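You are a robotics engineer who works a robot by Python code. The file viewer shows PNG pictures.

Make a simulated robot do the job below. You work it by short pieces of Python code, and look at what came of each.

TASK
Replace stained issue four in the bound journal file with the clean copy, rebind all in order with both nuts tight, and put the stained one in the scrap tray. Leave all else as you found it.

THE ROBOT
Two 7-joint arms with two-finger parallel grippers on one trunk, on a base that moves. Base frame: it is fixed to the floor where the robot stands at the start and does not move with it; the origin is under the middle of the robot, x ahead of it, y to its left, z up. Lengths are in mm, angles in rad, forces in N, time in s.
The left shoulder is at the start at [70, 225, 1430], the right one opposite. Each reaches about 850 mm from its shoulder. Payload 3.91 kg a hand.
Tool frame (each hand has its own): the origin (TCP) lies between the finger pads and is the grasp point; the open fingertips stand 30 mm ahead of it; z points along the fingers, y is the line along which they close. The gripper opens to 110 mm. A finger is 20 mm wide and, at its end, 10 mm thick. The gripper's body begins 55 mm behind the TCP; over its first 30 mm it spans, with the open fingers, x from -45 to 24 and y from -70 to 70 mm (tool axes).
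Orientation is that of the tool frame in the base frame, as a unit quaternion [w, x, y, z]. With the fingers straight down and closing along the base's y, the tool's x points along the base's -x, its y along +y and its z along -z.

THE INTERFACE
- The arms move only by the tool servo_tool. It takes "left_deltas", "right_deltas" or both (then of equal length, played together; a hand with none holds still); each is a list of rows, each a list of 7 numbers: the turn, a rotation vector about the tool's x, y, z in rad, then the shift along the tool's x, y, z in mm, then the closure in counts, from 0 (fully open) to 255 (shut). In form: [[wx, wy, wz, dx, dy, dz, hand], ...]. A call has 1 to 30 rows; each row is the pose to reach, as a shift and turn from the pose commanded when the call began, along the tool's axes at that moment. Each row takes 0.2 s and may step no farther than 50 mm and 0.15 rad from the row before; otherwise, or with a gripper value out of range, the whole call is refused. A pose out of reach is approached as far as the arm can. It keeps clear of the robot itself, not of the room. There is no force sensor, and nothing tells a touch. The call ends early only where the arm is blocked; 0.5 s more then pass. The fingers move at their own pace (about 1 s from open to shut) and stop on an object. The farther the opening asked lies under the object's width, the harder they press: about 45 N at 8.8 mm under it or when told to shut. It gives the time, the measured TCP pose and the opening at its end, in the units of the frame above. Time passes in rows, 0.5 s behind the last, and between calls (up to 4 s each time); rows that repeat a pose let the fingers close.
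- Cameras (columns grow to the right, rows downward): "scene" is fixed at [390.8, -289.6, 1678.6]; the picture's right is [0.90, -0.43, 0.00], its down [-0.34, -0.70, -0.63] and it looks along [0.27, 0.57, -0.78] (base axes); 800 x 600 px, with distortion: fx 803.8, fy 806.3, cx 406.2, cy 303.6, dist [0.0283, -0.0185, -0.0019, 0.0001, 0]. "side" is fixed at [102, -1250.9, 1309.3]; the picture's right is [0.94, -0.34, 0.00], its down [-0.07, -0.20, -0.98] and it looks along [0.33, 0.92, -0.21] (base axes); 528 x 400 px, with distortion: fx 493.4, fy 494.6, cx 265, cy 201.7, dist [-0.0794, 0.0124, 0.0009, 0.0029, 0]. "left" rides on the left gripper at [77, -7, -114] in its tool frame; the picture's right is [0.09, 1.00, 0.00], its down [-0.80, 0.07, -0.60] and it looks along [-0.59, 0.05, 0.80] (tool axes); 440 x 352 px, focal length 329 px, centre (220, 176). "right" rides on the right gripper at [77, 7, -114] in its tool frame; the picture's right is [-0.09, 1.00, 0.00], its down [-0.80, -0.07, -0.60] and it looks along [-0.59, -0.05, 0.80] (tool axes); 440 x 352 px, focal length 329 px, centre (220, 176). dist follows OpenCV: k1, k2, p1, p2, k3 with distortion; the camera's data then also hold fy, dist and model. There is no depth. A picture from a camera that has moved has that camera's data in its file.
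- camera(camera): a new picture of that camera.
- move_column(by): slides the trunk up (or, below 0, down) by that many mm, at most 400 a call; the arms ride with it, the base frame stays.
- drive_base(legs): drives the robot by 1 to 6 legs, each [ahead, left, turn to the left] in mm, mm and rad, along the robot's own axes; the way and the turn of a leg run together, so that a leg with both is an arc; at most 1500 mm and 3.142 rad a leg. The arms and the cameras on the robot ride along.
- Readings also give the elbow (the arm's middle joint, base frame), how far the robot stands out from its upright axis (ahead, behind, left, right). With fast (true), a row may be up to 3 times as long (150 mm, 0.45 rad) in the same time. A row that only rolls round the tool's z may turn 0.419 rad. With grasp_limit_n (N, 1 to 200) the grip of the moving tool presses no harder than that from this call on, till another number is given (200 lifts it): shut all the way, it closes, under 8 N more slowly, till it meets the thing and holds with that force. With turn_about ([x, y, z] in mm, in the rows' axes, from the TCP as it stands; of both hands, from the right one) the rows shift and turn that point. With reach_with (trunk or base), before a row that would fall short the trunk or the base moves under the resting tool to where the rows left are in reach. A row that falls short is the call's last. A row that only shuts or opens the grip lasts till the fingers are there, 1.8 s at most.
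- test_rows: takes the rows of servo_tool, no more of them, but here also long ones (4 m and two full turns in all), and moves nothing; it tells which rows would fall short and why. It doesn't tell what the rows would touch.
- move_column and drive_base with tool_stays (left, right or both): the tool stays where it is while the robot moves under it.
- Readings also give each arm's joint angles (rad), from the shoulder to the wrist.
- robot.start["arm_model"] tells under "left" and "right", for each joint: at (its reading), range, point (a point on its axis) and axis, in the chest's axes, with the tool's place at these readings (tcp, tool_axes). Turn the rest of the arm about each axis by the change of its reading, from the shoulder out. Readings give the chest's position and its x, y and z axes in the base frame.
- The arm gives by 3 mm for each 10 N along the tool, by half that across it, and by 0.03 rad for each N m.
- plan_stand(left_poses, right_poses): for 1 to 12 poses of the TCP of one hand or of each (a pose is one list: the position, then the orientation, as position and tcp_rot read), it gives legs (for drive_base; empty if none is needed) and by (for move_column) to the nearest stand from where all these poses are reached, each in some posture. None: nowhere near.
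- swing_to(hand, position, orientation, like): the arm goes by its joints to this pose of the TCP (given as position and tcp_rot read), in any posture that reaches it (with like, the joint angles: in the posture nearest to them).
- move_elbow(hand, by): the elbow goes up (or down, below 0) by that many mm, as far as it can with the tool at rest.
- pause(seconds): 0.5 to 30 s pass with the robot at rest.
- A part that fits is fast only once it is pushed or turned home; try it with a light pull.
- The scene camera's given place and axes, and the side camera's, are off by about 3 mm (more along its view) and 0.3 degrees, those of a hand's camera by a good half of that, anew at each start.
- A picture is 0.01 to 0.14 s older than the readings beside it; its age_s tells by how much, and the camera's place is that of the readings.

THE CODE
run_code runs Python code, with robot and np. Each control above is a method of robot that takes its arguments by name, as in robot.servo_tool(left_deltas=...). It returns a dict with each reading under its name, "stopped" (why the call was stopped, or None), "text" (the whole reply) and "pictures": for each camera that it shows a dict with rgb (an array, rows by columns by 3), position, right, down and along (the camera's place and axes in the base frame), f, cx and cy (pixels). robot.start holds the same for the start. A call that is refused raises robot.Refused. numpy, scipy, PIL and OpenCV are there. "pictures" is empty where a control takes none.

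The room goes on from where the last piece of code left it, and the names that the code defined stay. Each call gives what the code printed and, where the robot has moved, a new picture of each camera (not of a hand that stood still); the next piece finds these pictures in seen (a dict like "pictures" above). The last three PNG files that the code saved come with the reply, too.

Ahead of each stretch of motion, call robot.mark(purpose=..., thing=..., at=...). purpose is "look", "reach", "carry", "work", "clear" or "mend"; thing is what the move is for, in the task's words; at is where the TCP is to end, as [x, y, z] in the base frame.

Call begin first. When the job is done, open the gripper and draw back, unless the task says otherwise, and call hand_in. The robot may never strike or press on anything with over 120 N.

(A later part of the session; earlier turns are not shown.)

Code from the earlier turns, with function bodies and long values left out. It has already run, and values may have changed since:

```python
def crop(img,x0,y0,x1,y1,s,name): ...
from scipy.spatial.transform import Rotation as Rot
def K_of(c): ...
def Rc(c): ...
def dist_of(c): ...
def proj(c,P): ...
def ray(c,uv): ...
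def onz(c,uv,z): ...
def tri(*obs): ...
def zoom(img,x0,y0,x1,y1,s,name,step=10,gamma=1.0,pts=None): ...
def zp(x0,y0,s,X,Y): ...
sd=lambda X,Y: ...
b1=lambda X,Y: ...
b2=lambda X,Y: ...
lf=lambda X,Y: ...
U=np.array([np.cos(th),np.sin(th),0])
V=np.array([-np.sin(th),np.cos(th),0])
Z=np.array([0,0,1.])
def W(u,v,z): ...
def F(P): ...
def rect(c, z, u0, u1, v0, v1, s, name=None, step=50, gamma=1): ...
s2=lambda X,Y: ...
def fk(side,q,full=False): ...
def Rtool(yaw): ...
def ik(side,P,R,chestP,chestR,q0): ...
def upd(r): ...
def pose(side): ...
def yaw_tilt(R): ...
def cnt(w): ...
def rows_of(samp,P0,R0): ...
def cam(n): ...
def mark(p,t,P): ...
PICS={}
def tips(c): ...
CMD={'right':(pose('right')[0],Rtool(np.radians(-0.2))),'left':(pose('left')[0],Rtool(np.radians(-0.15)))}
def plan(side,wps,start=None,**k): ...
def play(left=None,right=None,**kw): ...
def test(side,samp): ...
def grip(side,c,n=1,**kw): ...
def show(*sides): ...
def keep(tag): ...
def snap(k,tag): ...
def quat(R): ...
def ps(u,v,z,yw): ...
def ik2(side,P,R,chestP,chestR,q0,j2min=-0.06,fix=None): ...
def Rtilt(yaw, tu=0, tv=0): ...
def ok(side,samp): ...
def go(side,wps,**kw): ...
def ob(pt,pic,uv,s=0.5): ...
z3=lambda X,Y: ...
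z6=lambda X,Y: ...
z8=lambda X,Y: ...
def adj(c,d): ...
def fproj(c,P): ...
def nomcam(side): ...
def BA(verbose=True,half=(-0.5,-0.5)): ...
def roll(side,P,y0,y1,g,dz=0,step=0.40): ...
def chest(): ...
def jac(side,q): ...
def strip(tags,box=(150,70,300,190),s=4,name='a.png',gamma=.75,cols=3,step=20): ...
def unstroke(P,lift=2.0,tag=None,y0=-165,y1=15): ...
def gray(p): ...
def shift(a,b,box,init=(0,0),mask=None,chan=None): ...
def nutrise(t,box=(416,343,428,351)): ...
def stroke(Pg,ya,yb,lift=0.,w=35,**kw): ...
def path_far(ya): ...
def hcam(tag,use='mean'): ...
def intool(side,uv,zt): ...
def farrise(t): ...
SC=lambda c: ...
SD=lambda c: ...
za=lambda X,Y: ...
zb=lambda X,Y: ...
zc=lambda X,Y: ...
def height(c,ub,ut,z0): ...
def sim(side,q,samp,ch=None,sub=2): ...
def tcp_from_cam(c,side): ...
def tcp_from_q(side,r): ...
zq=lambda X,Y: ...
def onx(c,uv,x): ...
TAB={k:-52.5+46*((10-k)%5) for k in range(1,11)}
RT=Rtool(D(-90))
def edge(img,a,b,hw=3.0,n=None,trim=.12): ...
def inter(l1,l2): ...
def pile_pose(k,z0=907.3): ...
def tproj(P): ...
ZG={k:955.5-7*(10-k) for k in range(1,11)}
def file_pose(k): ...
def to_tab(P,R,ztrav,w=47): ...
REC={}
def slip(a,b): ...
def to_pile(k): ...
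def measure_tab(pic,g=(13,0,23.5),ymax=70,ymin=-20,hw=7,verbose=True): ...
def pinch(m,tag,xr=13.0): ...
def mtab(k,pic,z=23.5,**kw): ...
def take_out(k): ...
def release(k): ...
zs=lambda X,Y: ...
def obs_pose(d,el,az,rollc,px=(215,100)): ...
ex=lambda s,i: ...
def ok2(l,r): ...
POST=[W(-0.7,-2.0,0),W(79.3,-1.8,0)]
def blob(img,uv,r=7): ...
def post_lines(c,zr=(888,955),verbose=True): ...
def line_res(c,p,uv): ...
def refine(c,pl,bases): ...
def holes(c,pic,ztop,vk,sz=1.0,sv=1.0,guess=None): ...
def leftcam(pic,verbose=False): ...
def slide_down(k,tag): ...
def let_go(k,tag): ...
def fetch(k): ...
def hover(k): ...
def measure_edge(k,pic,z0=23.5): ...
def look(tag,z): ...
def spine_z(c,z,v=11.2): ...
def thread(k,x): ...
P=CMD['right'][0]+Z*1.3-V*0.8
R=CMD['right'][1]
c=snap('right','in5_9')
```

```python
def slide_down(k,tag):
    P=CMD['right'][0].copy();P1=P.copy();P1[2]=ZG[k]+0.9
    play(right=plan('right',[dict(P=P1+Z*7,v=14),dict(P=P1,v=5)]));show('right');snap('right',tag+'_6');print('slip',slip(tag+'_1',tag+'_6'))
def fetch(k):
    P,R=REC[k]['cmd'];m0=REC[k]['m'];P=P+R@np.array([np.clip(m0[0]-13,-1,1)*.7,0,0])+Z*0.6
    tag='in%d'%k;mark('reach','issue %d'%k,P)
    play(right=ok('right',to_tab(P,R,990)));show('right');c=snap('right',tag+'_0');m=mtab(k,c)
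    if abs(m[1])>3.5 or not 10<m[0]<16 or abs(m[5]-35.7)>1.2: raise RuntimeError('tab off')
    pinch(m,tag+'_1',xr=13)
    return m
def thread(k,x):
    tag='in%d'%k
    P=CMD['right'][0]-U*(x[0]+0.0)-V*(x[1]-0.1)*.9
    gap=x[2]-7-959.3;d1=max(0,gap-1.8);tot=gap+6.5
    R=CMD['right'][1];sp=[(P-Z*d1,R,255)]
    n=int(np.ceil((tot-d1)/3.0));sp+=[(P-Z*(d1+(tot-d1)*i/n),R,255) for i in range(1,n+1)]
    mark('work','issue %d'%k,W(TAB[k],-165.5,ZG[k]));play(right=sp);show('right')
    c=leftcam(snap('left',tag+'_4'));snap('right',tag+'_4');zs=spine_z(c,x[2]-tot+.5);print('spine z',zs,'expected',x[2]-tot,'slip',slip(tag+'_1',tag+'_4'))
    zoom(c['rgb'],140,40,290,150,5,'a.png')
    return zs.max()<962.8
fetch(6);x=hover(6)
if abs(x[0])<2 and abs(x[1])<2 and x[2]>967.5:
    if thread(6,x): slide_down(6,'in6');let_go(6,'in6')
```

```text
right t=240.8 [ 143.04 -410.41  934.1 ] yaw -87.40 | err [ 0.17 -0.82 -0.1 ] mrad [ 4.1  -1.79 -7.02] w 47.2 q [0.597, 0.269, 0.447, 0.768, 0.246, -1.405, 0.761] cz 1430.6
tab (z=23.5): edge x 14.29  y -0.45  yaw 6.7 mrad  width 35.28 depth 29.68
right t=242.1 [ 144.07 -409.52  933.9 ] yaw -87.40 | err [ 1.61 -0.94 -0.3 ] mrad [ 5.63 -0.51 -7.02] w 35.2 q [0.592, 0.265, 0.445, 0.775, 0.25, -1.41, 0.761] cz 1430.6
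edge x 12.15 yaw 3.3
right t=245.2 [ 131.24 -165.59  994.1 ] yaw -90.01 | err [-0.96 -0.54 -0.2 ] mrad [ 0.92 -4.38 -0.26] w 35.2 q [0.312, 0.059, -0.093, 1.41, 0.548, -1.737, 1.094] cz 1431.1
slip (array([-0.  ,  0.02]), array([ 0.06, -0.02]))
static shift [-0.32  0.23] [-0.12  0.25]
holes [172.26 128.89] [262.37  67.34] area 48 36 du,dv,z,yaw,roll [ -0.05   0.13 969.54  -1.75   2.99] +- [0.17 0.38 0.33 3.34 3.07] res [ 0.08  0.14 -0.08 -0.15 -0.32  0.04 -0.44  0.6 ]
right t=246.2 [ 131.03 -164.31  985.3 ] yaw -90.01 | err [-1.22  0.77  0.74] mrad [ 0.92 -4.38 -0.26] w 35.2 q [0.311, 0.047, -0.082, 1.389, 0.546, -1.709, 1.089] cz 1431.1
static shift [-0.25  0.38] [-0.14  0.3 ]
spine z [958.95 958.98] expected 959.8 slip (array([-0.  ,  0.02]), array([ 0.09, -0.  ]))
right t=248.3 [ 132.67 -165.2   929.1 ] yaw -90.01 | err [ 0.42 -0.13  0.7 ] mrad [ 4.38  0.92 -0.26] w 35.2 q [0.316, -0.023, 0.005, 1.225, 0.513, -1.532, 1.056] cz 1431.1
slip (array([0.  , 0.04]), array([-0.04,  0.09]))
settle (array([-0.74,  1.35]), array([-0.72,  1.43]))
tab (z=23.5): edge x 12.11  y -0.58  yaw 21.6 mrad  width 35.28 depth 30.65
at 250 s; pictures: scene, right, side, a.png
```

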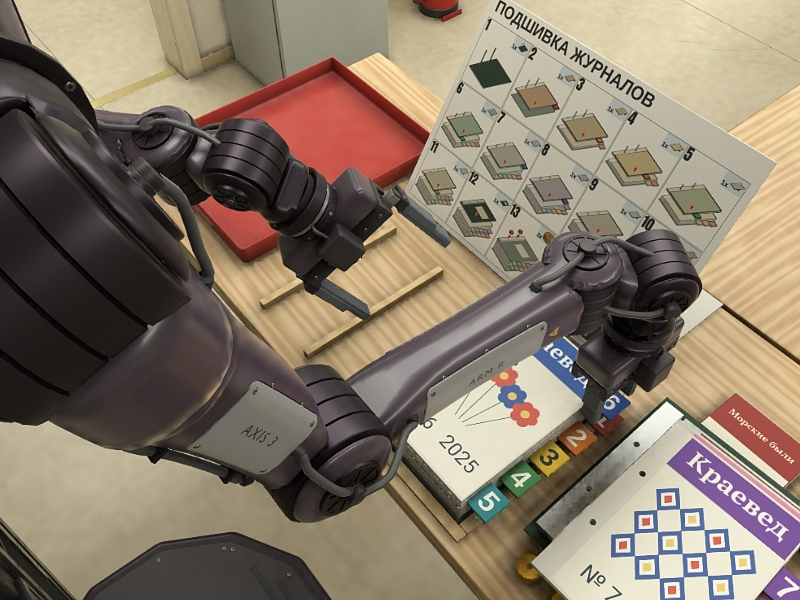

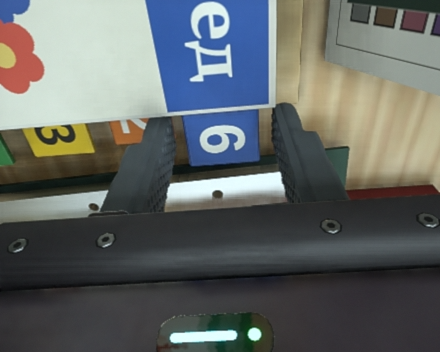

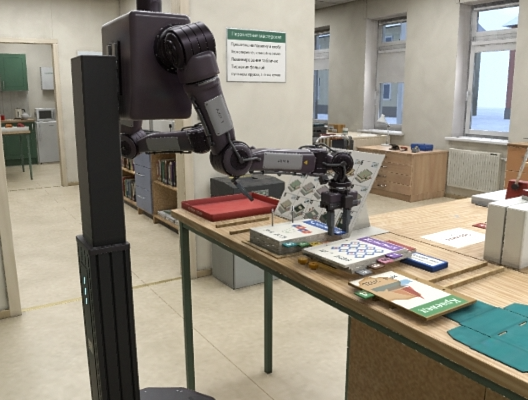

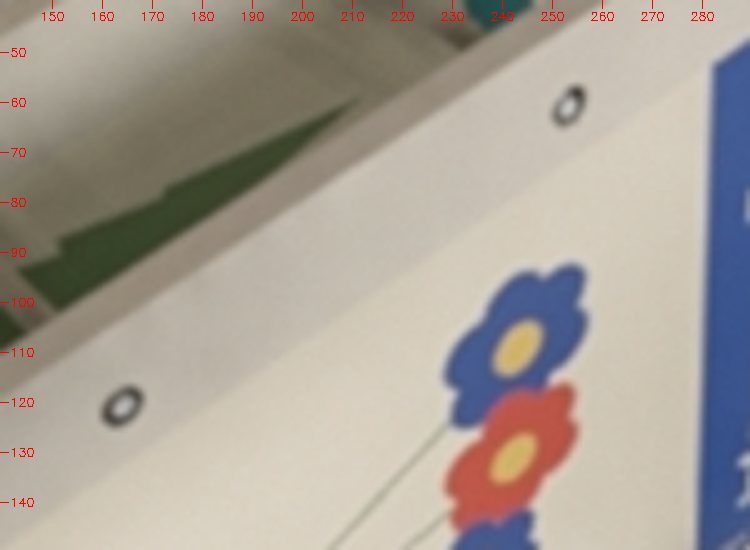

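```python
def rebind(k):
    fetch(k);x=hover(k)
    if not(abs(x[0])<2 and abs(x[1])<2 and x[2]>967.5): raise RuntimeError('check hover')
    if not thread(k,x): raise RuntimeError('check thread')
    slide_down(k,'in%d'%k);let_go(k,'in%d'%k)
rebind(7)
REC[8]['m']=np.array([13.,0,23.5,0,30,36])
rebind(8)
strip(['in7_4_left','in8_4_left'],box=(140,40,290,150),s=4,cols=2,gamma=1)
```

```text
right t=252.6 [ 104.83 -413.02  926.9 ] yaw -86.99 | err [-2.14 -0.36 -0.3 ] mrad [ 2.56 -3.07  0.18] w 47.6 q [0.466, 0.225, 0.501, 0.948, 0.305, -1.45, 0.667] cz 1430.1
tab (z=23.5): edge x 12.97  y 0.03  yaw -0.2 mrad  width 35.62 depth 29.85
right t=253.7 [ 105.1  -413.19  927.1 ] yaw -86.99 | err [-1.87 -0.53 -0.1 ] mrad [ 2.82 -0.25  0.18] w 35.4 q [0.468, 0.227, 0.499, 0.942, 0.305, -1.452, 0.667] cz 1430.1
edge x 13.07 yaw 0.3
right t=256.6 [  84.87 -167.51  994.  ] yaw -90.18 | err [-1.33 -1.54 -0.3 ] mrad [-1.89 -4.05 -3.07] w 35.4 q [0.152, 0.091, -0.096, 1.613, 0.513, -1.773, 1.147] cz 1430.6
slip (array([-0.09,  0.01]), array([-0.02,  0.05]))
static shift [-0.27 -0.01] [-0.04  0.07]
holes [172.24 129.16] [262.42  68.16] area 49 37 du,dv,z,yaw,roll [ -0.16  -0.59 969.46  -3.88   6.65] +- [0.17 0.38 0.33 3.34 3.07] res [ 0.18  0.31 -0.18 -0.33 -0.35 -0.2  -0.97  1.33]
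right t=257.7 [  85.93 -165.6   985.  ] yaw -90.01 | err [-0.42 -0.26  0.36] mrad [ 2.81 -0.33 -0.26] w 35.4 q [0.15, 0.075, -0.086, 1.587, 0.511, -1.751, 1.136] cz 1430.6
static shift [-0.24  0.13] [-0.04  0.08]
spine z [959.67 959.99] expected 959.8 slip (array([-0.08,  0.02]), array([-0.01,  0.04]))
right t=259.2 [  85.62 -167.38  935.8 ] yaw -90.18 | err [-0.74 -2.04  0.4 ] mrad [-1.24  1.57 -3.07] w 35.4 q [0.148, 0.009, -0.026, 1.45, 0.497, -1.599, 1.096] cz 1430.6
slip (array([-0.11,  0.01]), array([-0.  ,  0.04]))
settle (array([-0.35, -0.44]), array([-0.32,  0.21]))
tab (z=23.5): edge x 13.10  y -0.06  yaw 0.1 mrad  width 34.73 depth 30.09
right t=263.0 [  69.88 -414.86  921.5 ] yaw -87.15 | err [-1.12 -2.49  1.3 ] mrad [ 2.82 -0.25 -2.62] w 47.5 q [0.346, 0.187, 0.55, 1.101, 0.293, -1.485, 0.646] cz 1430.7
tab (z=23.5): edge x 12.62  y 1.14  yaw 19.8 mrad  width 35.34 depth 29.73
right t=264.3 [  70.64 -413.81  920.7 ] yaw -86.90 | err [-1.29 -1.18  0.5 ] mrad [ 4.1  -1.79  1.78] w 35.0 q [0.353, 0.19, 0.55, 1.091, 0.291, -1.484, 0.646] cz 1429.8
edge x 12.93 yaw -3.7
right t=267.6 [  40.26 -165.43  994.1 ] yaw -90.18 | err [ 0.06  0.4  -0.2 ] mrad [ 1.57  1.24 -3.07] w 35.0 q [0.01, 0.117, -0.108, 1.77, 0.55, -1.798, 1.14] cz 1430.0
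slip (array([0.02, 0.17]), array([-0.06, -0.03]))
static shift [-0.36  0.21] [-0.1   0.24]
holes [174.77 126.54] [264.51  65.88] area 48 36 du,dv,z,yaw,roll [  2.42  -0.32 968.96  -3.79   6.41] +- [0.18 0.38 0.33 3.34 3.08] res [ 0.17  0.3  -0.17 -0.32 -0.51 -0.11 -0.95  1.28]
Traceback (most recent call last):
  File "code73", line 9, in <module>
    rebind(8)
    ~~~~~~^^^
  File "code73", line 4, in rebind
    if not(abs(x[0])<2 and abs(x[1])<2 and x[2]>967.5): raise RuntimeError('check hover')
                                                        ^^^^^^^^^^^^^^^^^^^^^^^^^^^^^^^^^
RuntimeError: check hover
at 268 s; pictures: scene, right, side, a.png
```

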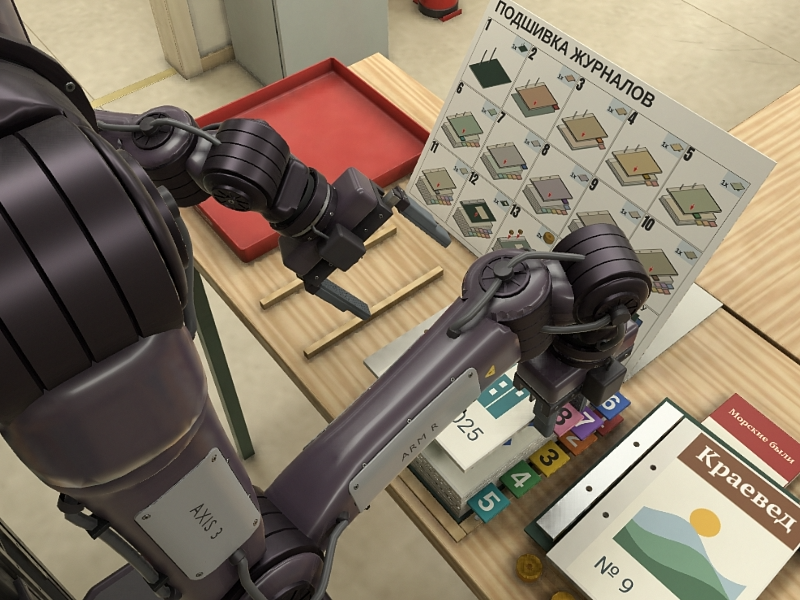

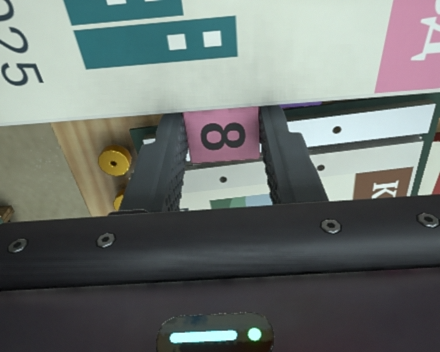

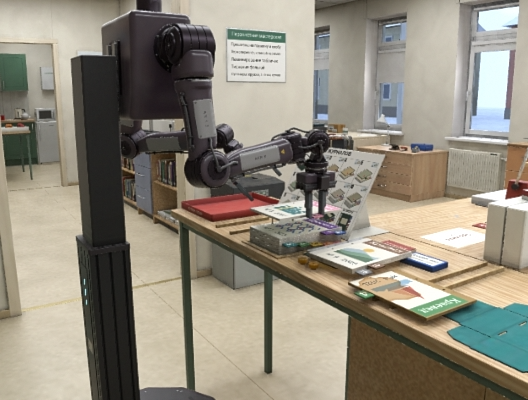

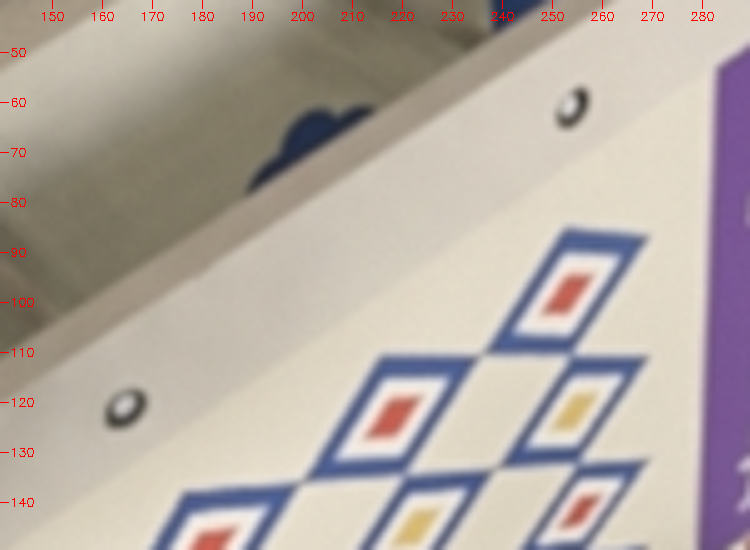

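```python
def nudge(x,tag,yawfrac=.5):
    dy=np.clip(yawfrac*x[0]/165,-.012,.012)    # + turn moves the holes toward -u
    P=CMD['right'][0]-U*(x[0]-165*dy)-V*(x[1]-.1)*.9;R=Rot.from_rotvec(Z*dy).as_matrix()@CMD['right'][1]
    play(right=[(P,R,255)]);show('right');return look(tag,x[2])
x=nudge(x,'in8_3')
if abs(x[0])<1.6 and abs(x[1])<1.6 and thread(8,x): slide_down(8,'in8');let_go(8,'in8')
```

```text
right t=268.3 [  38.82 -164.99  994.1 ] yaw -90.18 | err [-1.41  0.87 -0.2 ] mrad [ 1.57  1.24 -2.92] w 35.0 q [0.007, 0.119, -0.11, 1.773, 0.55, -1.796, 1.14] cz 1430.0
static shift [-0.29  0.21] [-0.08  0.12]
holes [173.14 127.44] [262.98  66.64] area 47 37 du,dv,z,yaw,roll [  1.16  -0.44 968.68  -3.44   5.9 ] +- [0.18 0.38 0.33 3.34 3.08] res [ 0.16  0.27 -0.17 -0.29 -0.29 -0.15 -0.86  1.18]
right t=269.6 [  38.57 -166.06  985.6 ] yaw -90.18 | err [-0.49 -0.69  0.18] mrad [ 1.57  1.24 -2.92] w 35.0 q [0.0, 0.106, -0.101, 1.756, 0.55, -1.772, 1.129] cz 1430.0
static shift [-0.14  0.03] [-0.07  0.05]
spine z [960.34 961.29] expected 959.8 slip (array([0.03, 0.16]), array([-0.04, -0.04]))
right t=270.8 [  37.97 -164.69  943.7 ] yaw -90.18 | err [-1.1   0.68  1.3 ] mrad [ 2.81 -0.33 -2.92] w 35.0 q [-0.009, 0.033, -0.052, 1.646, 0.541, -1.641, 1.08] cz 1430.0
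slip (array([0.11, 0.27]), array([-0.41,  3.87]))
settle (array([-0.32, -1.09]), array([-0.31, -5.  ]))
tab (z=23.5): edge x 13.47  y -0.12  yaw -0.2 mrad  width 35.10 depth 29.63
at 272 s; pictures: scene, right, side, a.png
```

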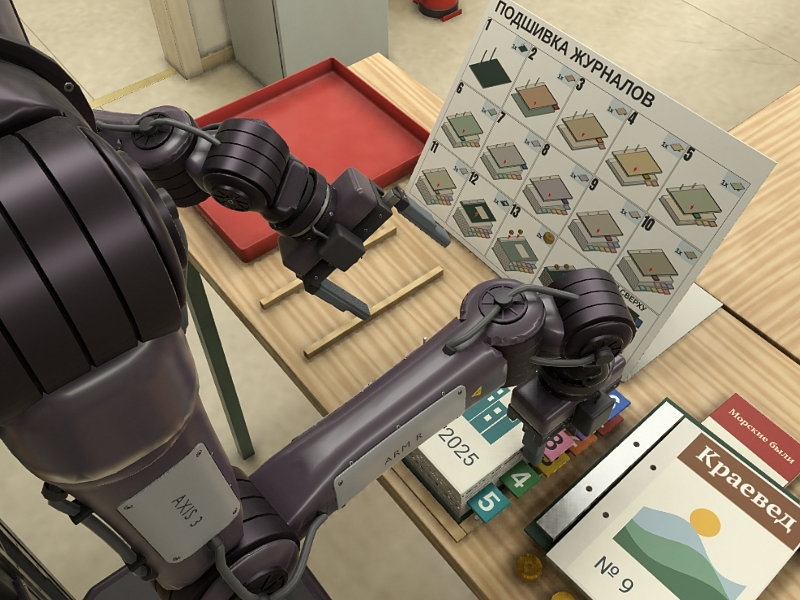

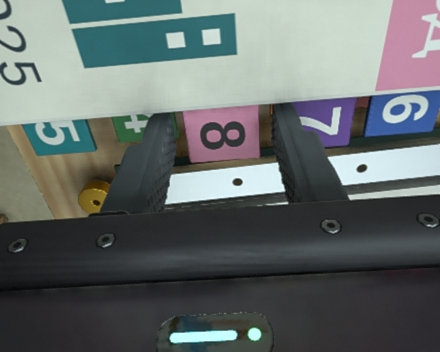

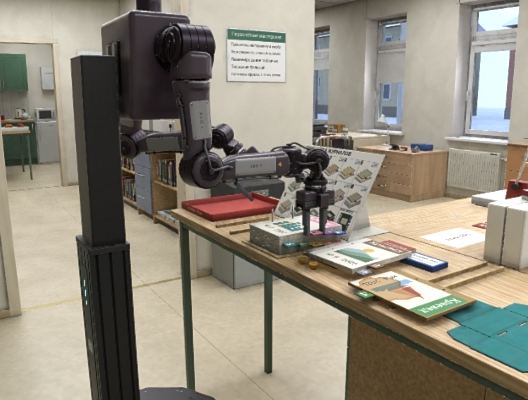

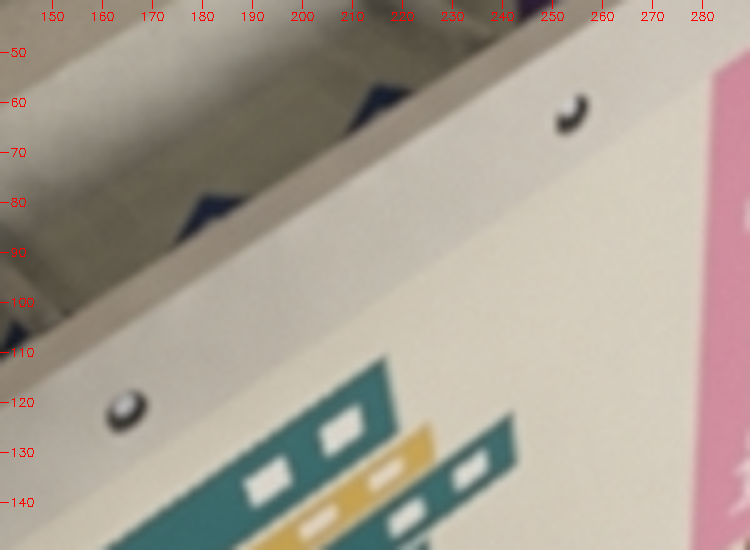

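```python
def seat(tag,k,name='a.png'):
    c=leftcam(PICS[tag]);z=932.3-7*(10-k)
    L=edge(c['rgb'],fproj(c,W(-25,11.2,z)),fproj(c,W(70,11.2,z)),3.5,trim=0.02);out=[]
    for uv in L:
        o,d=ray(c,uv);t=(11.2-F(o)[1])/(d@V);out.append((o+d*t)[2])
    print(k,'spine top',np.array(out),'nominal',z)
    zoom(c['rgb'],0,0,300,140,4,name,pts=fproj(c,[p+Z*zz for p in POST for zz in(z,959.3)]),gamma=.8,step=20)
for k in(4,5,6,7,8): seat('in%d_7_left'%k,k)
keep('z');strip(['z_side'],box=(240,195,350,260),s=10,cols=1,name='b.png',step=10,gamma=.9)
```

```text
static shift [0.18 0.12] [-0.05  0.21]
4 spine top [889.31 888.92] nominal 890.3
static shift [0.26 0.01] [0.   0.09]
5 spine top [896.61 895.24] nominal 897.3
static shift [0.02 0.35] [-0.15  0.36]
6 spine top [904.2  904.15] nominal 904.3
static shift [0.18 0.25] [-0.11  0.27]
7 spine top [910.89 911.2 ] nominal 911.3
static shift [-0.05  0.15] [-0.03  0.13]
8 spine top [916.6  916.87] nominal 918.3
at 272 s; pictures: a.png, b.png
```

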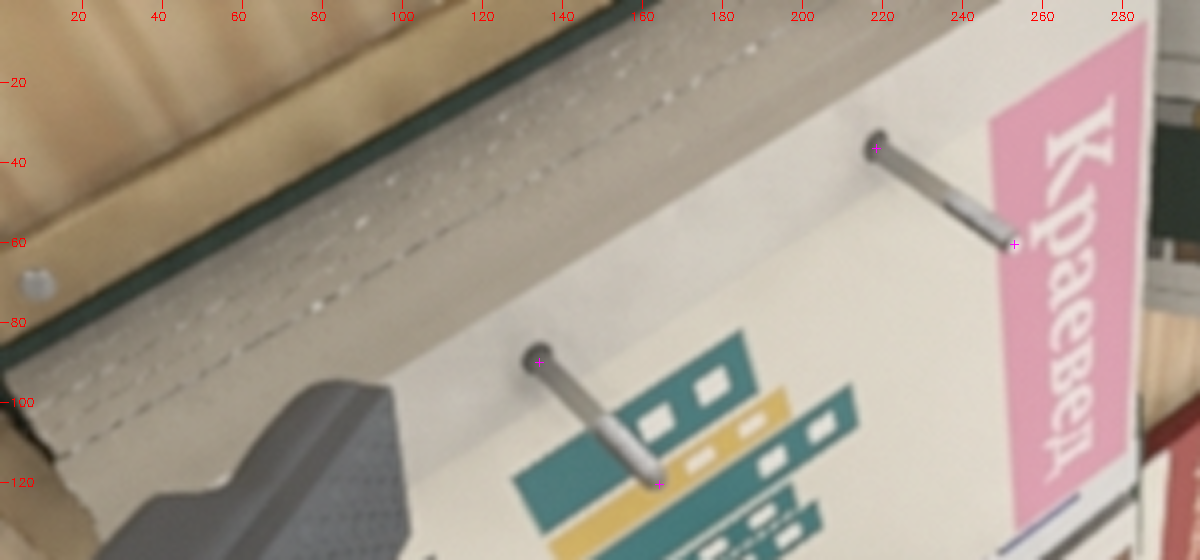

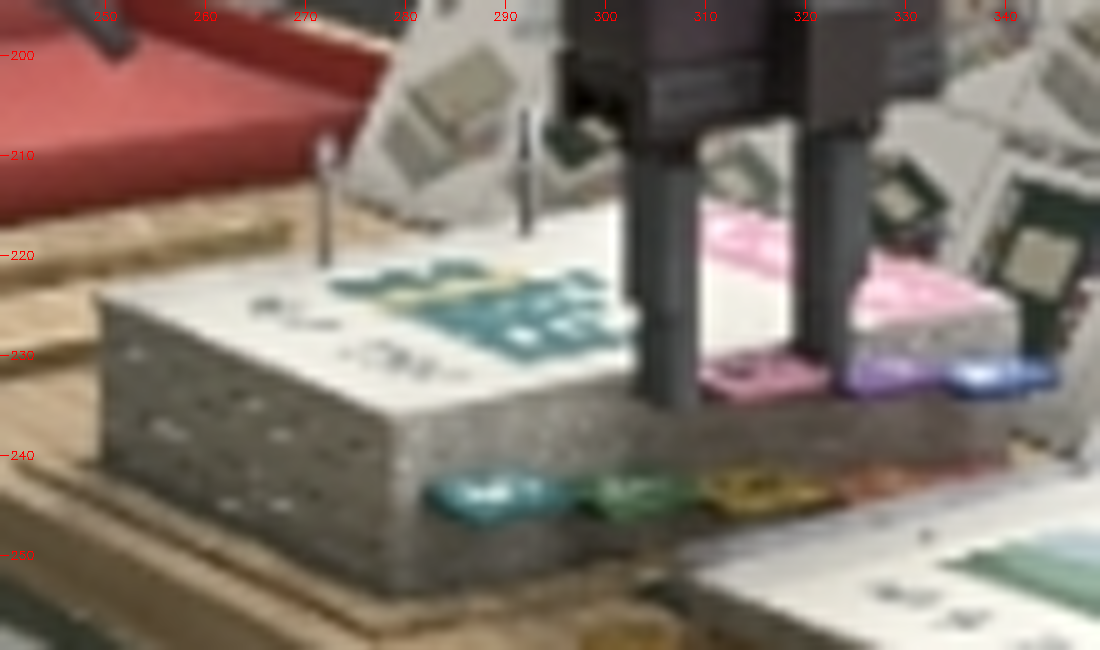

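```python
def slide_down(k,tag):
    xe=measure_edge(k,PICS[tag+'_1_right'])[0]
    P=CMD['right'][0].copy();Pn_=W(TAB[k],-153.7-xe,ZG[k]+0.9);P1=P+np.clip(Pn_-P,-1.2,1.2);P1[2]=ZG[k]+0.9
    Pm=P+(P1-P)*.8;Pm[2]=P1[2]+6
    play(right=plan('right',[dict(P=Pm,v=12),dict(P=P1,v=5)]));show('right');snap('right',tag+'_6');print('slip',slip(tag+'_1',tag+'_6'))
def rebind(k):
    fetch(k);x=hover(k)
    if abs(x[0])>1.6 or abs(x[1])>1.6:
        if max(abs(x[0]),abs(x[1]))>5 or x[2]<967.5: raise RuntimeError('check hover')
        x=nudge(x,'in%d_3'%k)
    if not(abs(x[0])<1.6 and abs(x[1])<1.6 and x[2]>967.3): raise RuntimeError('check hover')
    if not thread(k,x): raise RuntimeError('check thread')
    slide_down(k,'in%d'%k);let_go(k,'in%d'%k);seat('in%d_7_left'%k,k,'b.png')
rebind(9)
```

```text
right t=274.8 [  31.18 -417.77  913.9 ] yaw -87.15 | err [-1.92 -0.29  0.7 ] mrad [ 0.25  2.82 -2.62] w 47.1 q [0.253, 0.15, 0.606, 1.213, 0.332, -1.503, 0.562] cz 1430.0
tab (z=23.5): edge x 12.89  y -2.10  yaw 7.3 mrad  width 35.89 depth 29.67
right t=276.1 [  30.26 -418.17  914.1 ] yaw -87.15 | err [-1.17 -0.51  0.9 ] mrad [ 4.35  1.03 -2.62] w 35.2 q [0.248, 0.147, 0.609, 1.22, 0.332, -1.503, 0.562] cz 1430.0
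edge x 13.39 yaw -6.3
right t=279.2 [  -8.3  -167.46  996.8 ] yaw -90.42 | err [-2.5  -1.16  2.5 ] mrad [12.15 -5.68 -7.44] w 35.2 q [-0.155, 0.105, -0.063, 1.941, 0.485, -1.794, 1.178] cz 1429.8
slip (array([-0.04, -0.17]), array([ 0.08, -1.33]))
static shift [ 0.21 -0.3 ] [-0.   -0.33]
holes [171.99 125.97] [261.03  66.27] area 49 37 du,dv,z,yaw,roll [  1.4   -2.22 965.88  -5.34   7.86] +- [0.18 0.39 0.34 3.33 3.1 ] res [ 0.16  0.45 -0.15 -0.47 -1.54 -0.74 -1.34  1.57]
Traceback (most recent call last):
  File "code76", line 15, in <module>
    rebind(9)
    ~~~~~~^^^
  File "code76", line 10, in rebind
    if max(abs(x[0]),abs(x[1]))>5 or x[2]<967.5: raise RuntimeError('check hover')
                                                 ^^^^^^^^^^^^^^^^^^^^^^^^^^^^^^^^^
RuntimeError: check hover
at 279 s; pictures: scene, right, side
```

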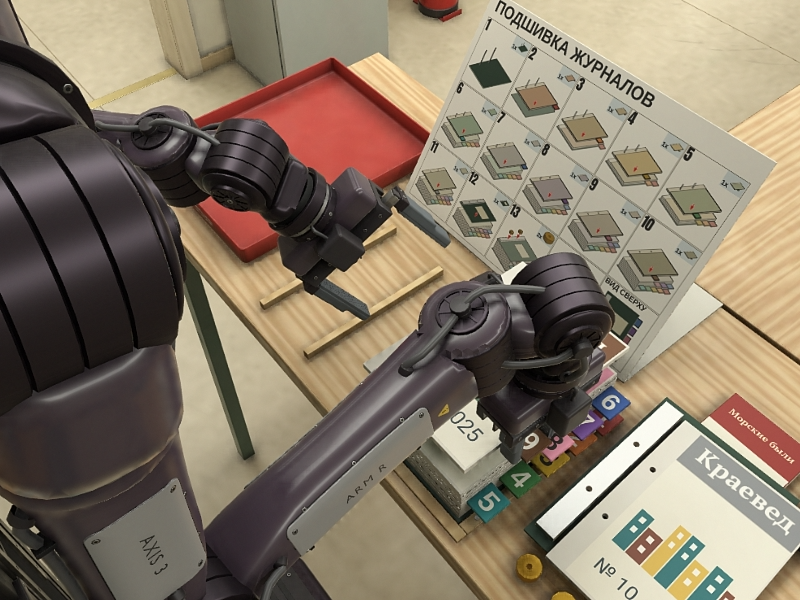

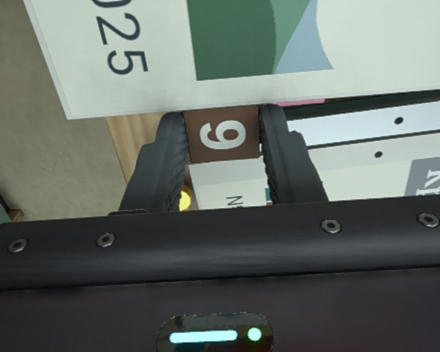

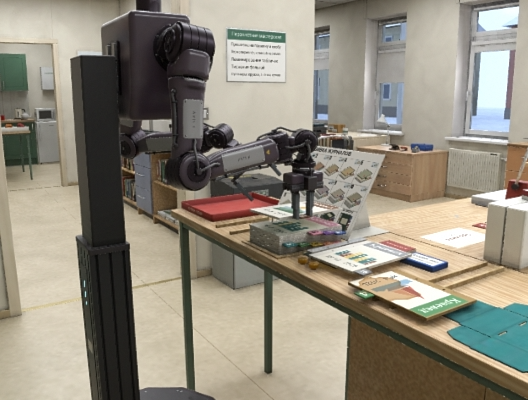

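```python
mark('mend','issue 9',CMD['right'][0]+Z*2)
P,R=CMD['right'];R2=Rot.from_rotvec(U*0.047).as_matrix()@R;P2=P+Z*3.0
sp=[(P+(P2-P)*f,Rot.from_rotvec(U*0.047*f).as_matrix()@R,255) for f in(.2,.5,.8,1)]
play(right=sp);show('right');snap('right','in9_2b');print('slip',slip('in9_1','in9_2b'))
x=look('in9_2b',969)
strip(['in9_1_right','in9_2b_right'],box=(100,60,330,190),s=3,cols=2,gamma=.8)
```

```text
right t=280.3 [  -7.84 -167.67  997.1 ] yaw -89.85 | err [-2.04 -1.37 -0.2 ] mrad [-0.18 -1.23  2.52] w 35.2 q [-0.148, 0.065, -0.019, 1.936, 0.48, -1.808, 1.122] cz 1429.9
slip (array([-0.02, -0.14]), array([ 0.05, -1.26]))
static shift [ 0.71 -0.01] [-0.24  0.04]
holes [175.51 132.73] [265.27  70.29] area 46 35 du,dv,z,yaw,roll [ -0.29  -1.03 972.51   0.67  -0.72] +- [0.17 0.38 0.32 3.37 3.02] res [-0.01 -0.07 -0.02  0.05  1.17 -0.34  0.17 -0.14]
at 280 s; pictures: scene, side, a.png
```

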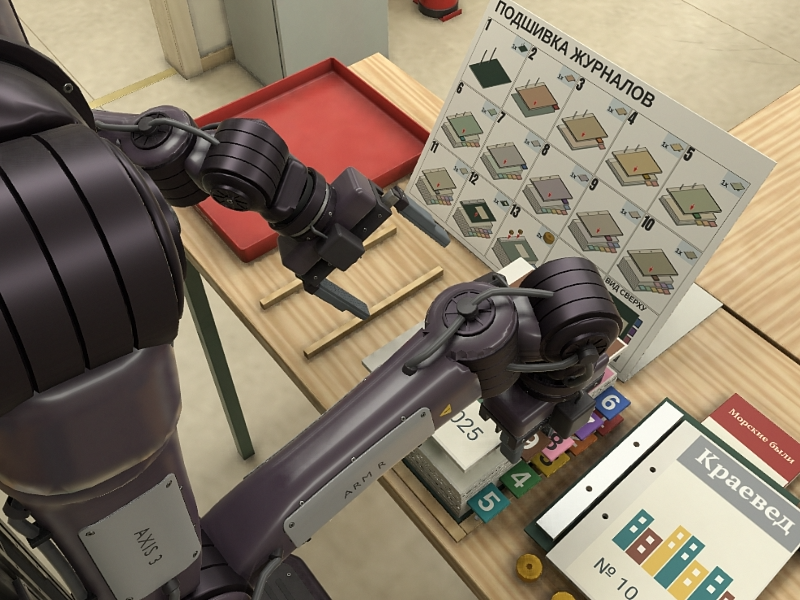

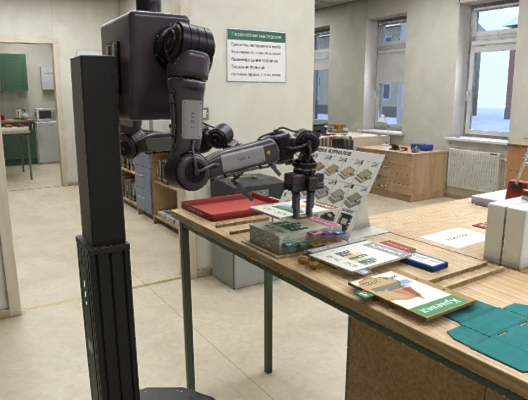

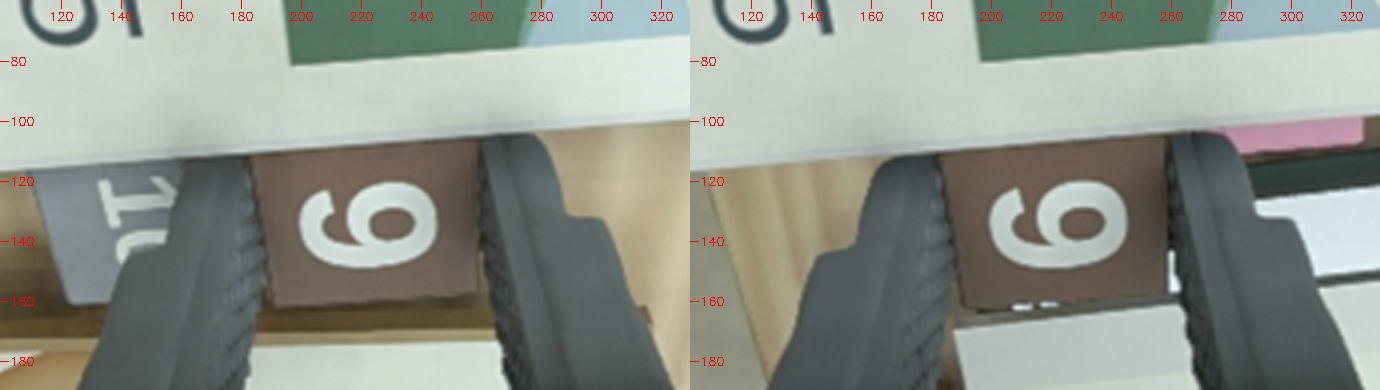

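```python
if thread(9,x):
    P=CMD['right'][0].copy();P1=P-V*0.9;P1[2]=ZG[9]+1.5;Pm=P-V*.7;Pm[2]=P1[2]+6
    play(right=plan('right',[dict(P=Pm,v=10),dict(P=P1,v=5)]));show('right');snap('right','in9_6');print('slip',slip('in9_2b','in9_6'))
    let_go(9,'in9');seat('in9_7_left',9,'b.png')
```

```text
right t=281.4 [  -8.28 -167.36  986.2 ] yaw -90.08 | err [-2.77 -2.08  1.61] mrad [13.91 -2.77 -1.56] w 35.2 q [-0.152, 0.033, 0.0, 1.908, 0.482, -1.773, 1.1] cz 1430.9
static shift [ 0.4 -0.5] [ 0.04 -0.29]
spine z [957.99 957.78] expected 959.8 slip (array([ 0. , -0.1]), array([-0.02, -0.84]))
right t=282.8 [  -6.61 -167.24  951.7 ] yaw -89.91 | err [-1.09 -1.06  1.7 ] mrad [13.25 -8.45  1.11] w 35.2 q [-0.157, -0.024, 0.035, 1.82, 0.475, -1.665, 1.054] cz 1429.8
slip (array([0.09, 0.3 ]), array([-1.47,  3.08]))
settle (array([2.61, 0.46]), array([ 4.35, -1.84]))
tab (z=23.5): edge x 13.14  y 0.78  yaw 6.8 mrad  width 35.12 depth 30.79
static shift [0.61 0.06] [-0.27  0.07]
9 spine top [924.5  923.77] nominal 925.3
at 284 s; pictures: scene, right, side, a.png, b.png
```

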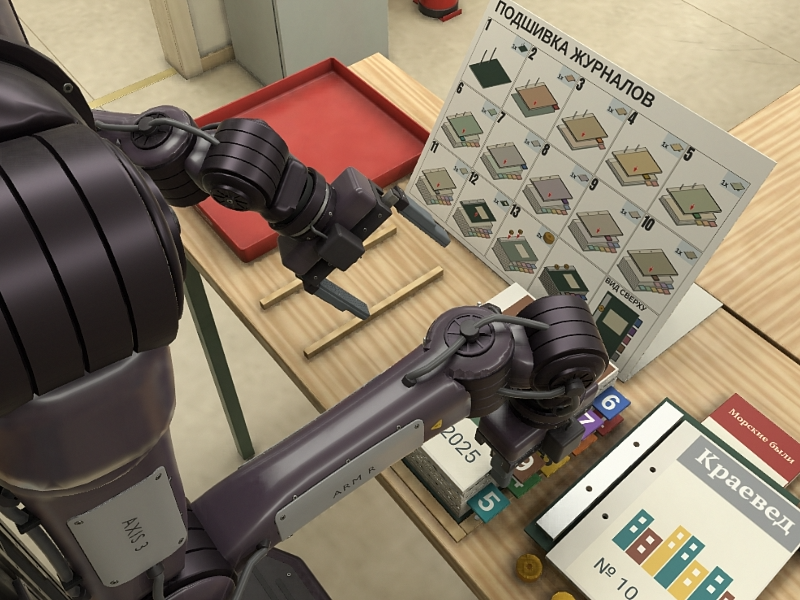

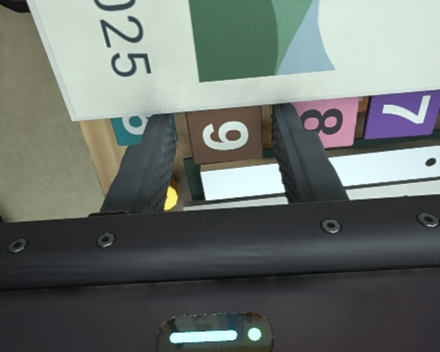

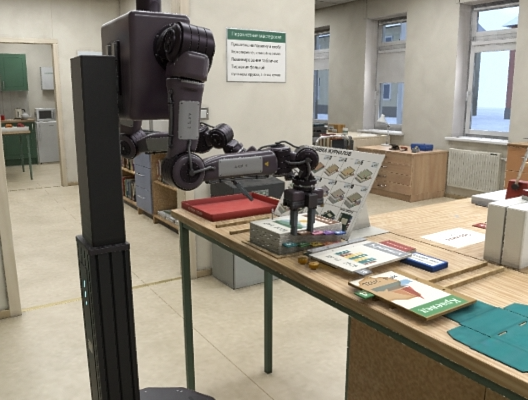

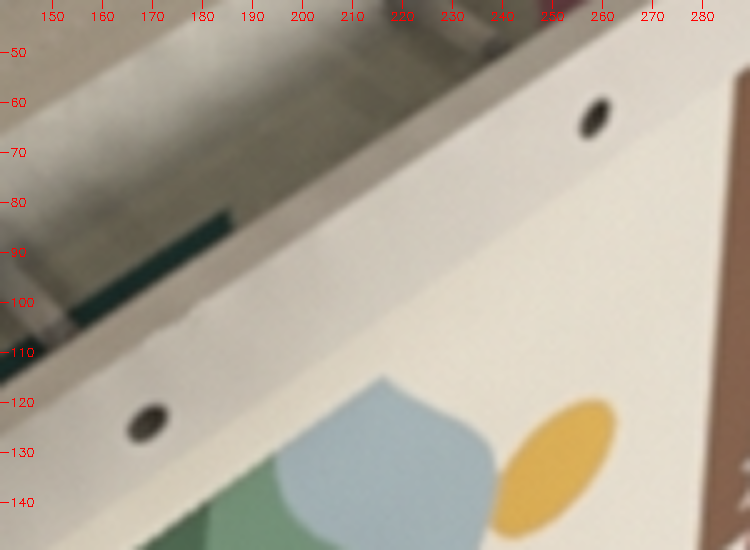

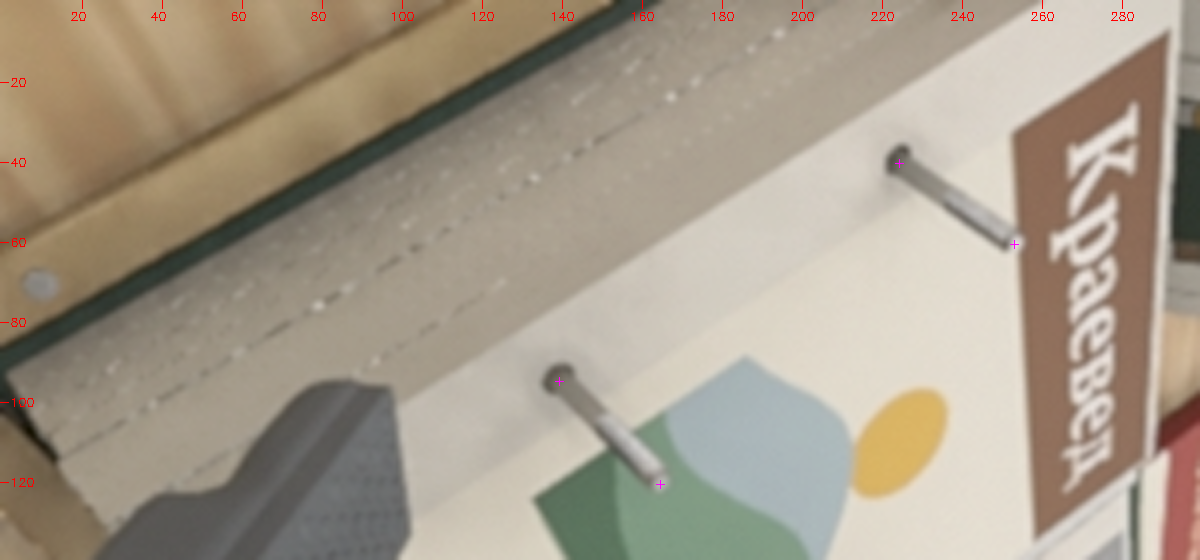

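```python
c=leftcam(PICS['in9_4_left']);holes(c,c,965,0,sz=3,sv=3)
for k in(5,6,7,8): 
    c=leftcam(PICS['in%d_4_left'%k]);print(k,[blob(c['rgb'],fproj(c,p+Z*962))[0]-fproj(c,p+Z*960) for p in POST])
c=leftcam(PICS['in9_4_left']);print(9,[blob(c['rgb'],fproj(c,p+Z*962))[0]-fproj(c,p+Z*960) for p in POST])
strip(['in9_4_right','in9_6_right','in9_7_right','v1_right'],box=(40,0,440,215),s=2,cols=2,gamma=.9,name='b.png')
strip(['in9_2_left','in9_2b_left','in9_4_left'],box=(140,40,290,150),s=4,cols=2,gamma=1)
```

```text
static shift [ 0.4 -0.5] [ 0.04 -0.29]
holes [169.12 124.15] [258.53  63.23] area 46 35 du,dv,z,yaw,roll [  0.15   0.28 964.85  -0.5    0.93] +- [0.18 0.38 0.34 3.31 3.12] res [ 0.03  0.04 -0.03 -0.04 -0.05  0.09 -0.13  0.19]
static shift [-0.17  0.27] [-0.02  0.25]
5 [array([1.06, 1.63]), array([1.72, 1.65])]
static shift [-0.25  0.38] [-0.14  0.3 ]
6 [array([-0.82, -0.52]), array([ 0.01, -0.4 ])]
static shift [-0.24  0.13] [-0.04  0.08]
7 [array([-0.12,  0.52]), array([0.96, 0.52])]
static shift [-0.14  0.03] [-0.07  0.05]
8 [array([0.2 , 1.44]), array([0.63, 2.03])]
static shift [ 0.4 -0.5] [ 0.04 -0.29]
9 [array([3.94, 3.54]), array([4.64, 2.74])]
at 284 s; pictures: b.png, a.png
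```

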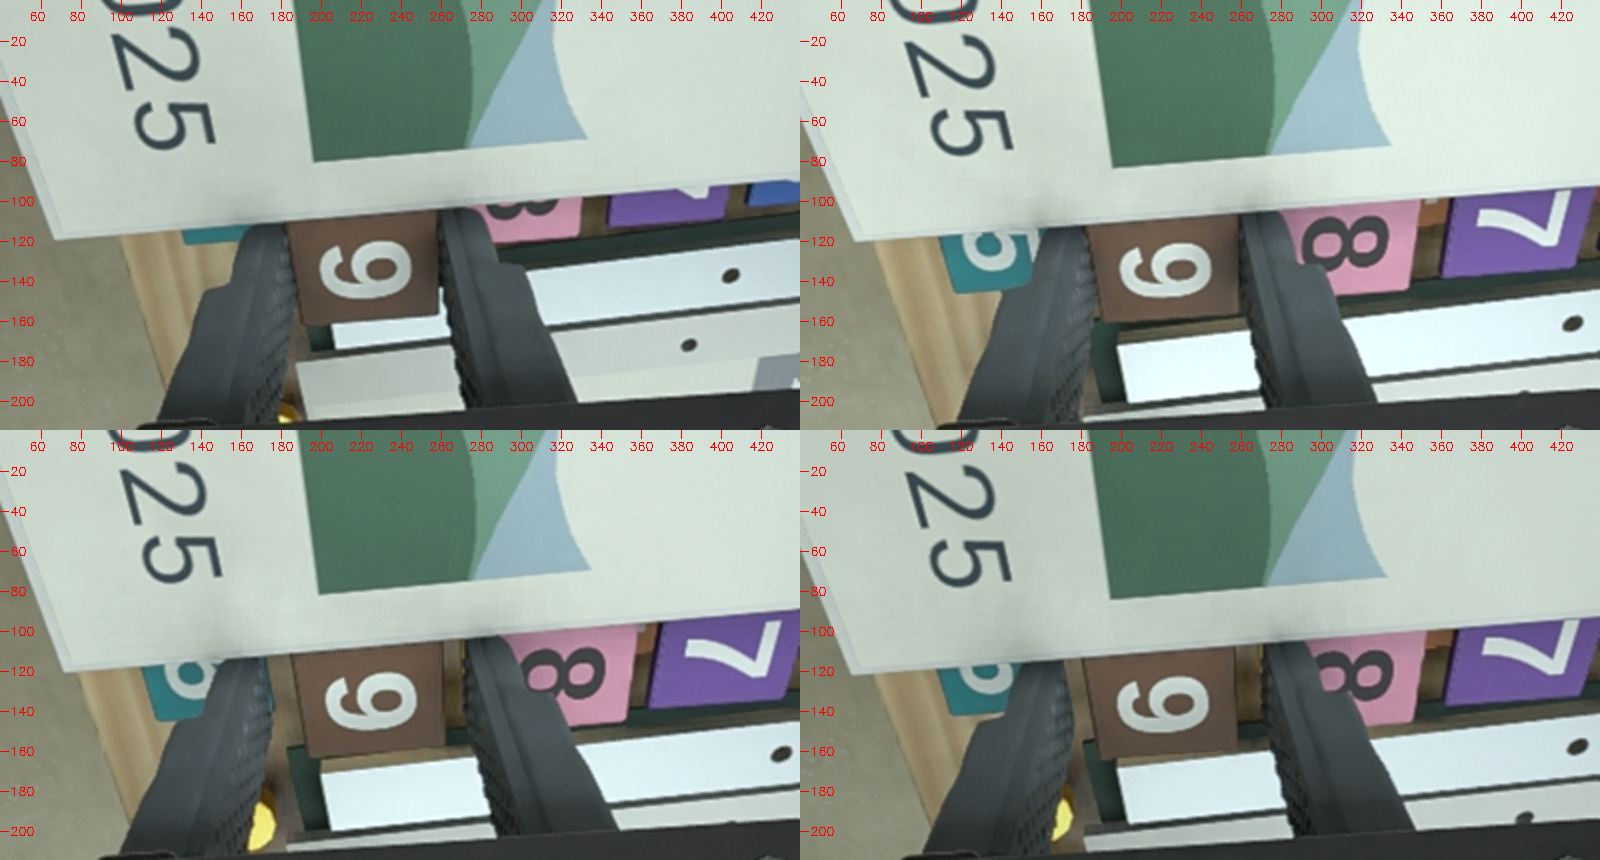

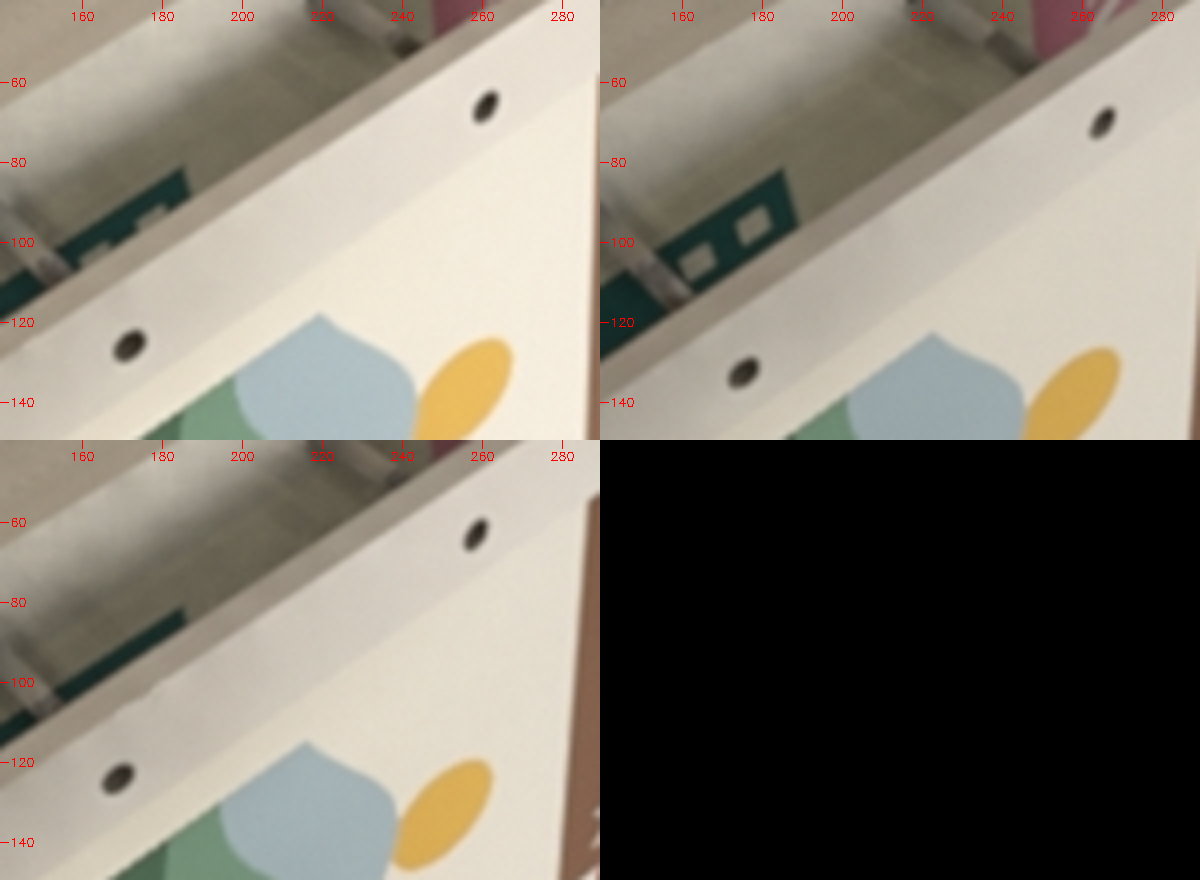

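```python
c=leftcam(PICS['in9_7_left']);pl=post_lines(c,[(928,941),(945,956)])
print([round(line_res(c,p,uv),2) for p,z,uv,w in pl])
c=leftcam(PICS['in4_7_left']);pl=post_lines(c,[(928,941),(945,956)],verbose=False)
print([round(line_res(c,p,uv),2) for p,z,uv,w in pl])
def thread(k,x):
    tag='in%d'%k
    P=CMD['right'][0]-U*(x[0]+0.0)-V*(x[1]-0.1)*.9
    gap=x[2]-7-959.3;d1=max(0,gap-1.8);tot=gap+6.5
    R=CMD['right'][1];sp=[(P-Z*d1*.5,R,255),(P-Z*d1,R,255)]
    n=int(np.ceil((tot-d1)/3.0));sp+=[(P-Z*(d1+(tot-d1)*i/n),R,255) for i in range(1,n+1)]
    mark('work','issue %d'%k,W(TAB[k],-165.5,ZG[k]));play(right=sp);show('right')
    c=leftcam(snap('left',tag+'_4'));snap('right',tag+'_4')
    e=[blob(c['rgb'],fproj(c,p+Z*962))[0]-fproj(c,p+Z*960) for p in POST];print('holes vs z960',e,'slip',slip(tag+'_1',tag+'_4'))
    zoom(c['rgb'],140,40,290,150,5,'a.png')
    return max(np.linalg.norm(v) for v in e)<3.0
def hover(k):
    tag='in%d'%k;m=measure_edge(k,PICS[tag+'_1_right'])
    P0=CMD['right'][0];PH=W(TAB[k]+0.7,-165.2-(m[0]-12.3),997)
    sp=plan('right',[dict(P=P0+Z*7,v=7),dict(P=np.r_[P0[:2],1010],b=45,v=22),dict(P=PH+Z*12,R=RT,b=10,v=30),dict(P=PH,v=5)],acc=.25)
    low=min([F(p)[2]-30.5 for p,_,_ in sp if F(p)[1]+178>-15]);assert low>963,low
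    mark('carry','issue %d'%k,W(TAB[k],-165.5,ZG[k]));play(right=ok('right',sp));show('right');snap('right',tag+'_2');print('slip',slip(tag+'_1',tag+'_2'))
    return look(tag+'_2',972.5)
REC[10]['cmd']=(REC[10]['cmd'][0]-Z*2.4,REC[10]['cmd'][1]);REC[10]['m']=np.array([12.8,0,23.5,0,30,36])
fetch(10);x=hover(10)
```

```text
static shift [0.61 0.06] [-0.27  0.07]
[-0.7 -2. ] (928, array([141.44,  96.53]), np.float64(6.298177635687777)) [ 0.21 -0.2 ]
[-0.7 -2. ] (941, array([150.89, 105.92]), np.float64(6.481856164096145)) [ 0.32 -0.31]
[-0.7 -2. ] (945, array([153.82, 108.99]), np.float64(6.68167603882132)) [ 0.28 -0.27]
[-0.7 -2. ] (956, array([162.19, 117.63]), np.float64(7.1682925124292485)) [ 0.22 -0.22]
[79.3 -1.8] (928, array([226.44,  41.89]), np.float64(6.008599492539855)) [0. 0.]
[79.3 -1.8] (941, array([237.22,  49.3 ]), np.float64(6.188228727262817)) [ 0.04 -0.06]
[79.3 -1.8] (945, array([240.68,  51.59]), np.float64(6.639803452874677)) [ 0.1  -0.14]
[79.3 -1.8] (956, array([250.3 ,  58.35]), np.float64(6.571476543350522)) [ 0.06 -0.09]
[np.float64(-0.29), np.float64(-0.45), np.float64(-0.39), np.float64(-0.31), np.float64(0.0), np.float64(-0.07), np.float64(-0.17), np.float64(-0.11)]
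static shift [0.18 0.12] [-0.05  0.21]
[np.float64(-0.09), np.float64(-0.06), np.float64(-0.43), np.float64(-0.28), np.float64(-0.38), np.float64(-0.08), np.float64(-0.48), np.float64(-0.09)]
right t=286.8 [  -9.23 -421.4   904.  ] yaw -87.08 | err [-2.36 -2.08 -1.5 ] mrad [ 0.    0.   -1.42] w 47.1 q [0.159, 0.103, 0.677, 1.319, 0.3, -1.504, 0.532] cz 1429.5
tab (z=23.5): edge x 13.32  y 1.29  yaw 0.0 mrad  width 35.69 depth 30.21
right t=287.8 [  -7.6  -420.14  904.  ] yaw -87.08 | err [-1.74 -1.13 -1.5 ] mrad [ 1.53  1.28 -1.42] w 35.2 q [0.162, 0.105, 0.674, 1.316, 0.3, -1.504, 0.534] cz 1429.5
edge x 12.60 yaw 0.0
right t=291.8 [ -53.22 -165.82  998.  ] yaw -90.01 | err [-1.42 -0.31  1.  ] mrad [-1.24  1.57 -0.26] w 35.2 q [-0.309, 0.131, -0.077, 2.075, 0.49, -1.78, 1.199] cz 1429.5
slip (array([-0.01,  0.02]), array([-0.11,  0.05]))
static shift [0.27 0.05] [-0.18  0.12]
holes [175.82 132.73] [266.63  70.05] area 49 35 du,dv,z,yaw,roll [ -0.45   0.54 974.19  -0.94   2.31] +- [0.17 0.38 0.32 3.37 3.01] res [ 0.09  0.06 -0.1  -0.08  0.56  0.18 -0.23  0.46]
at 292 s; pictures: scene, right, side
```

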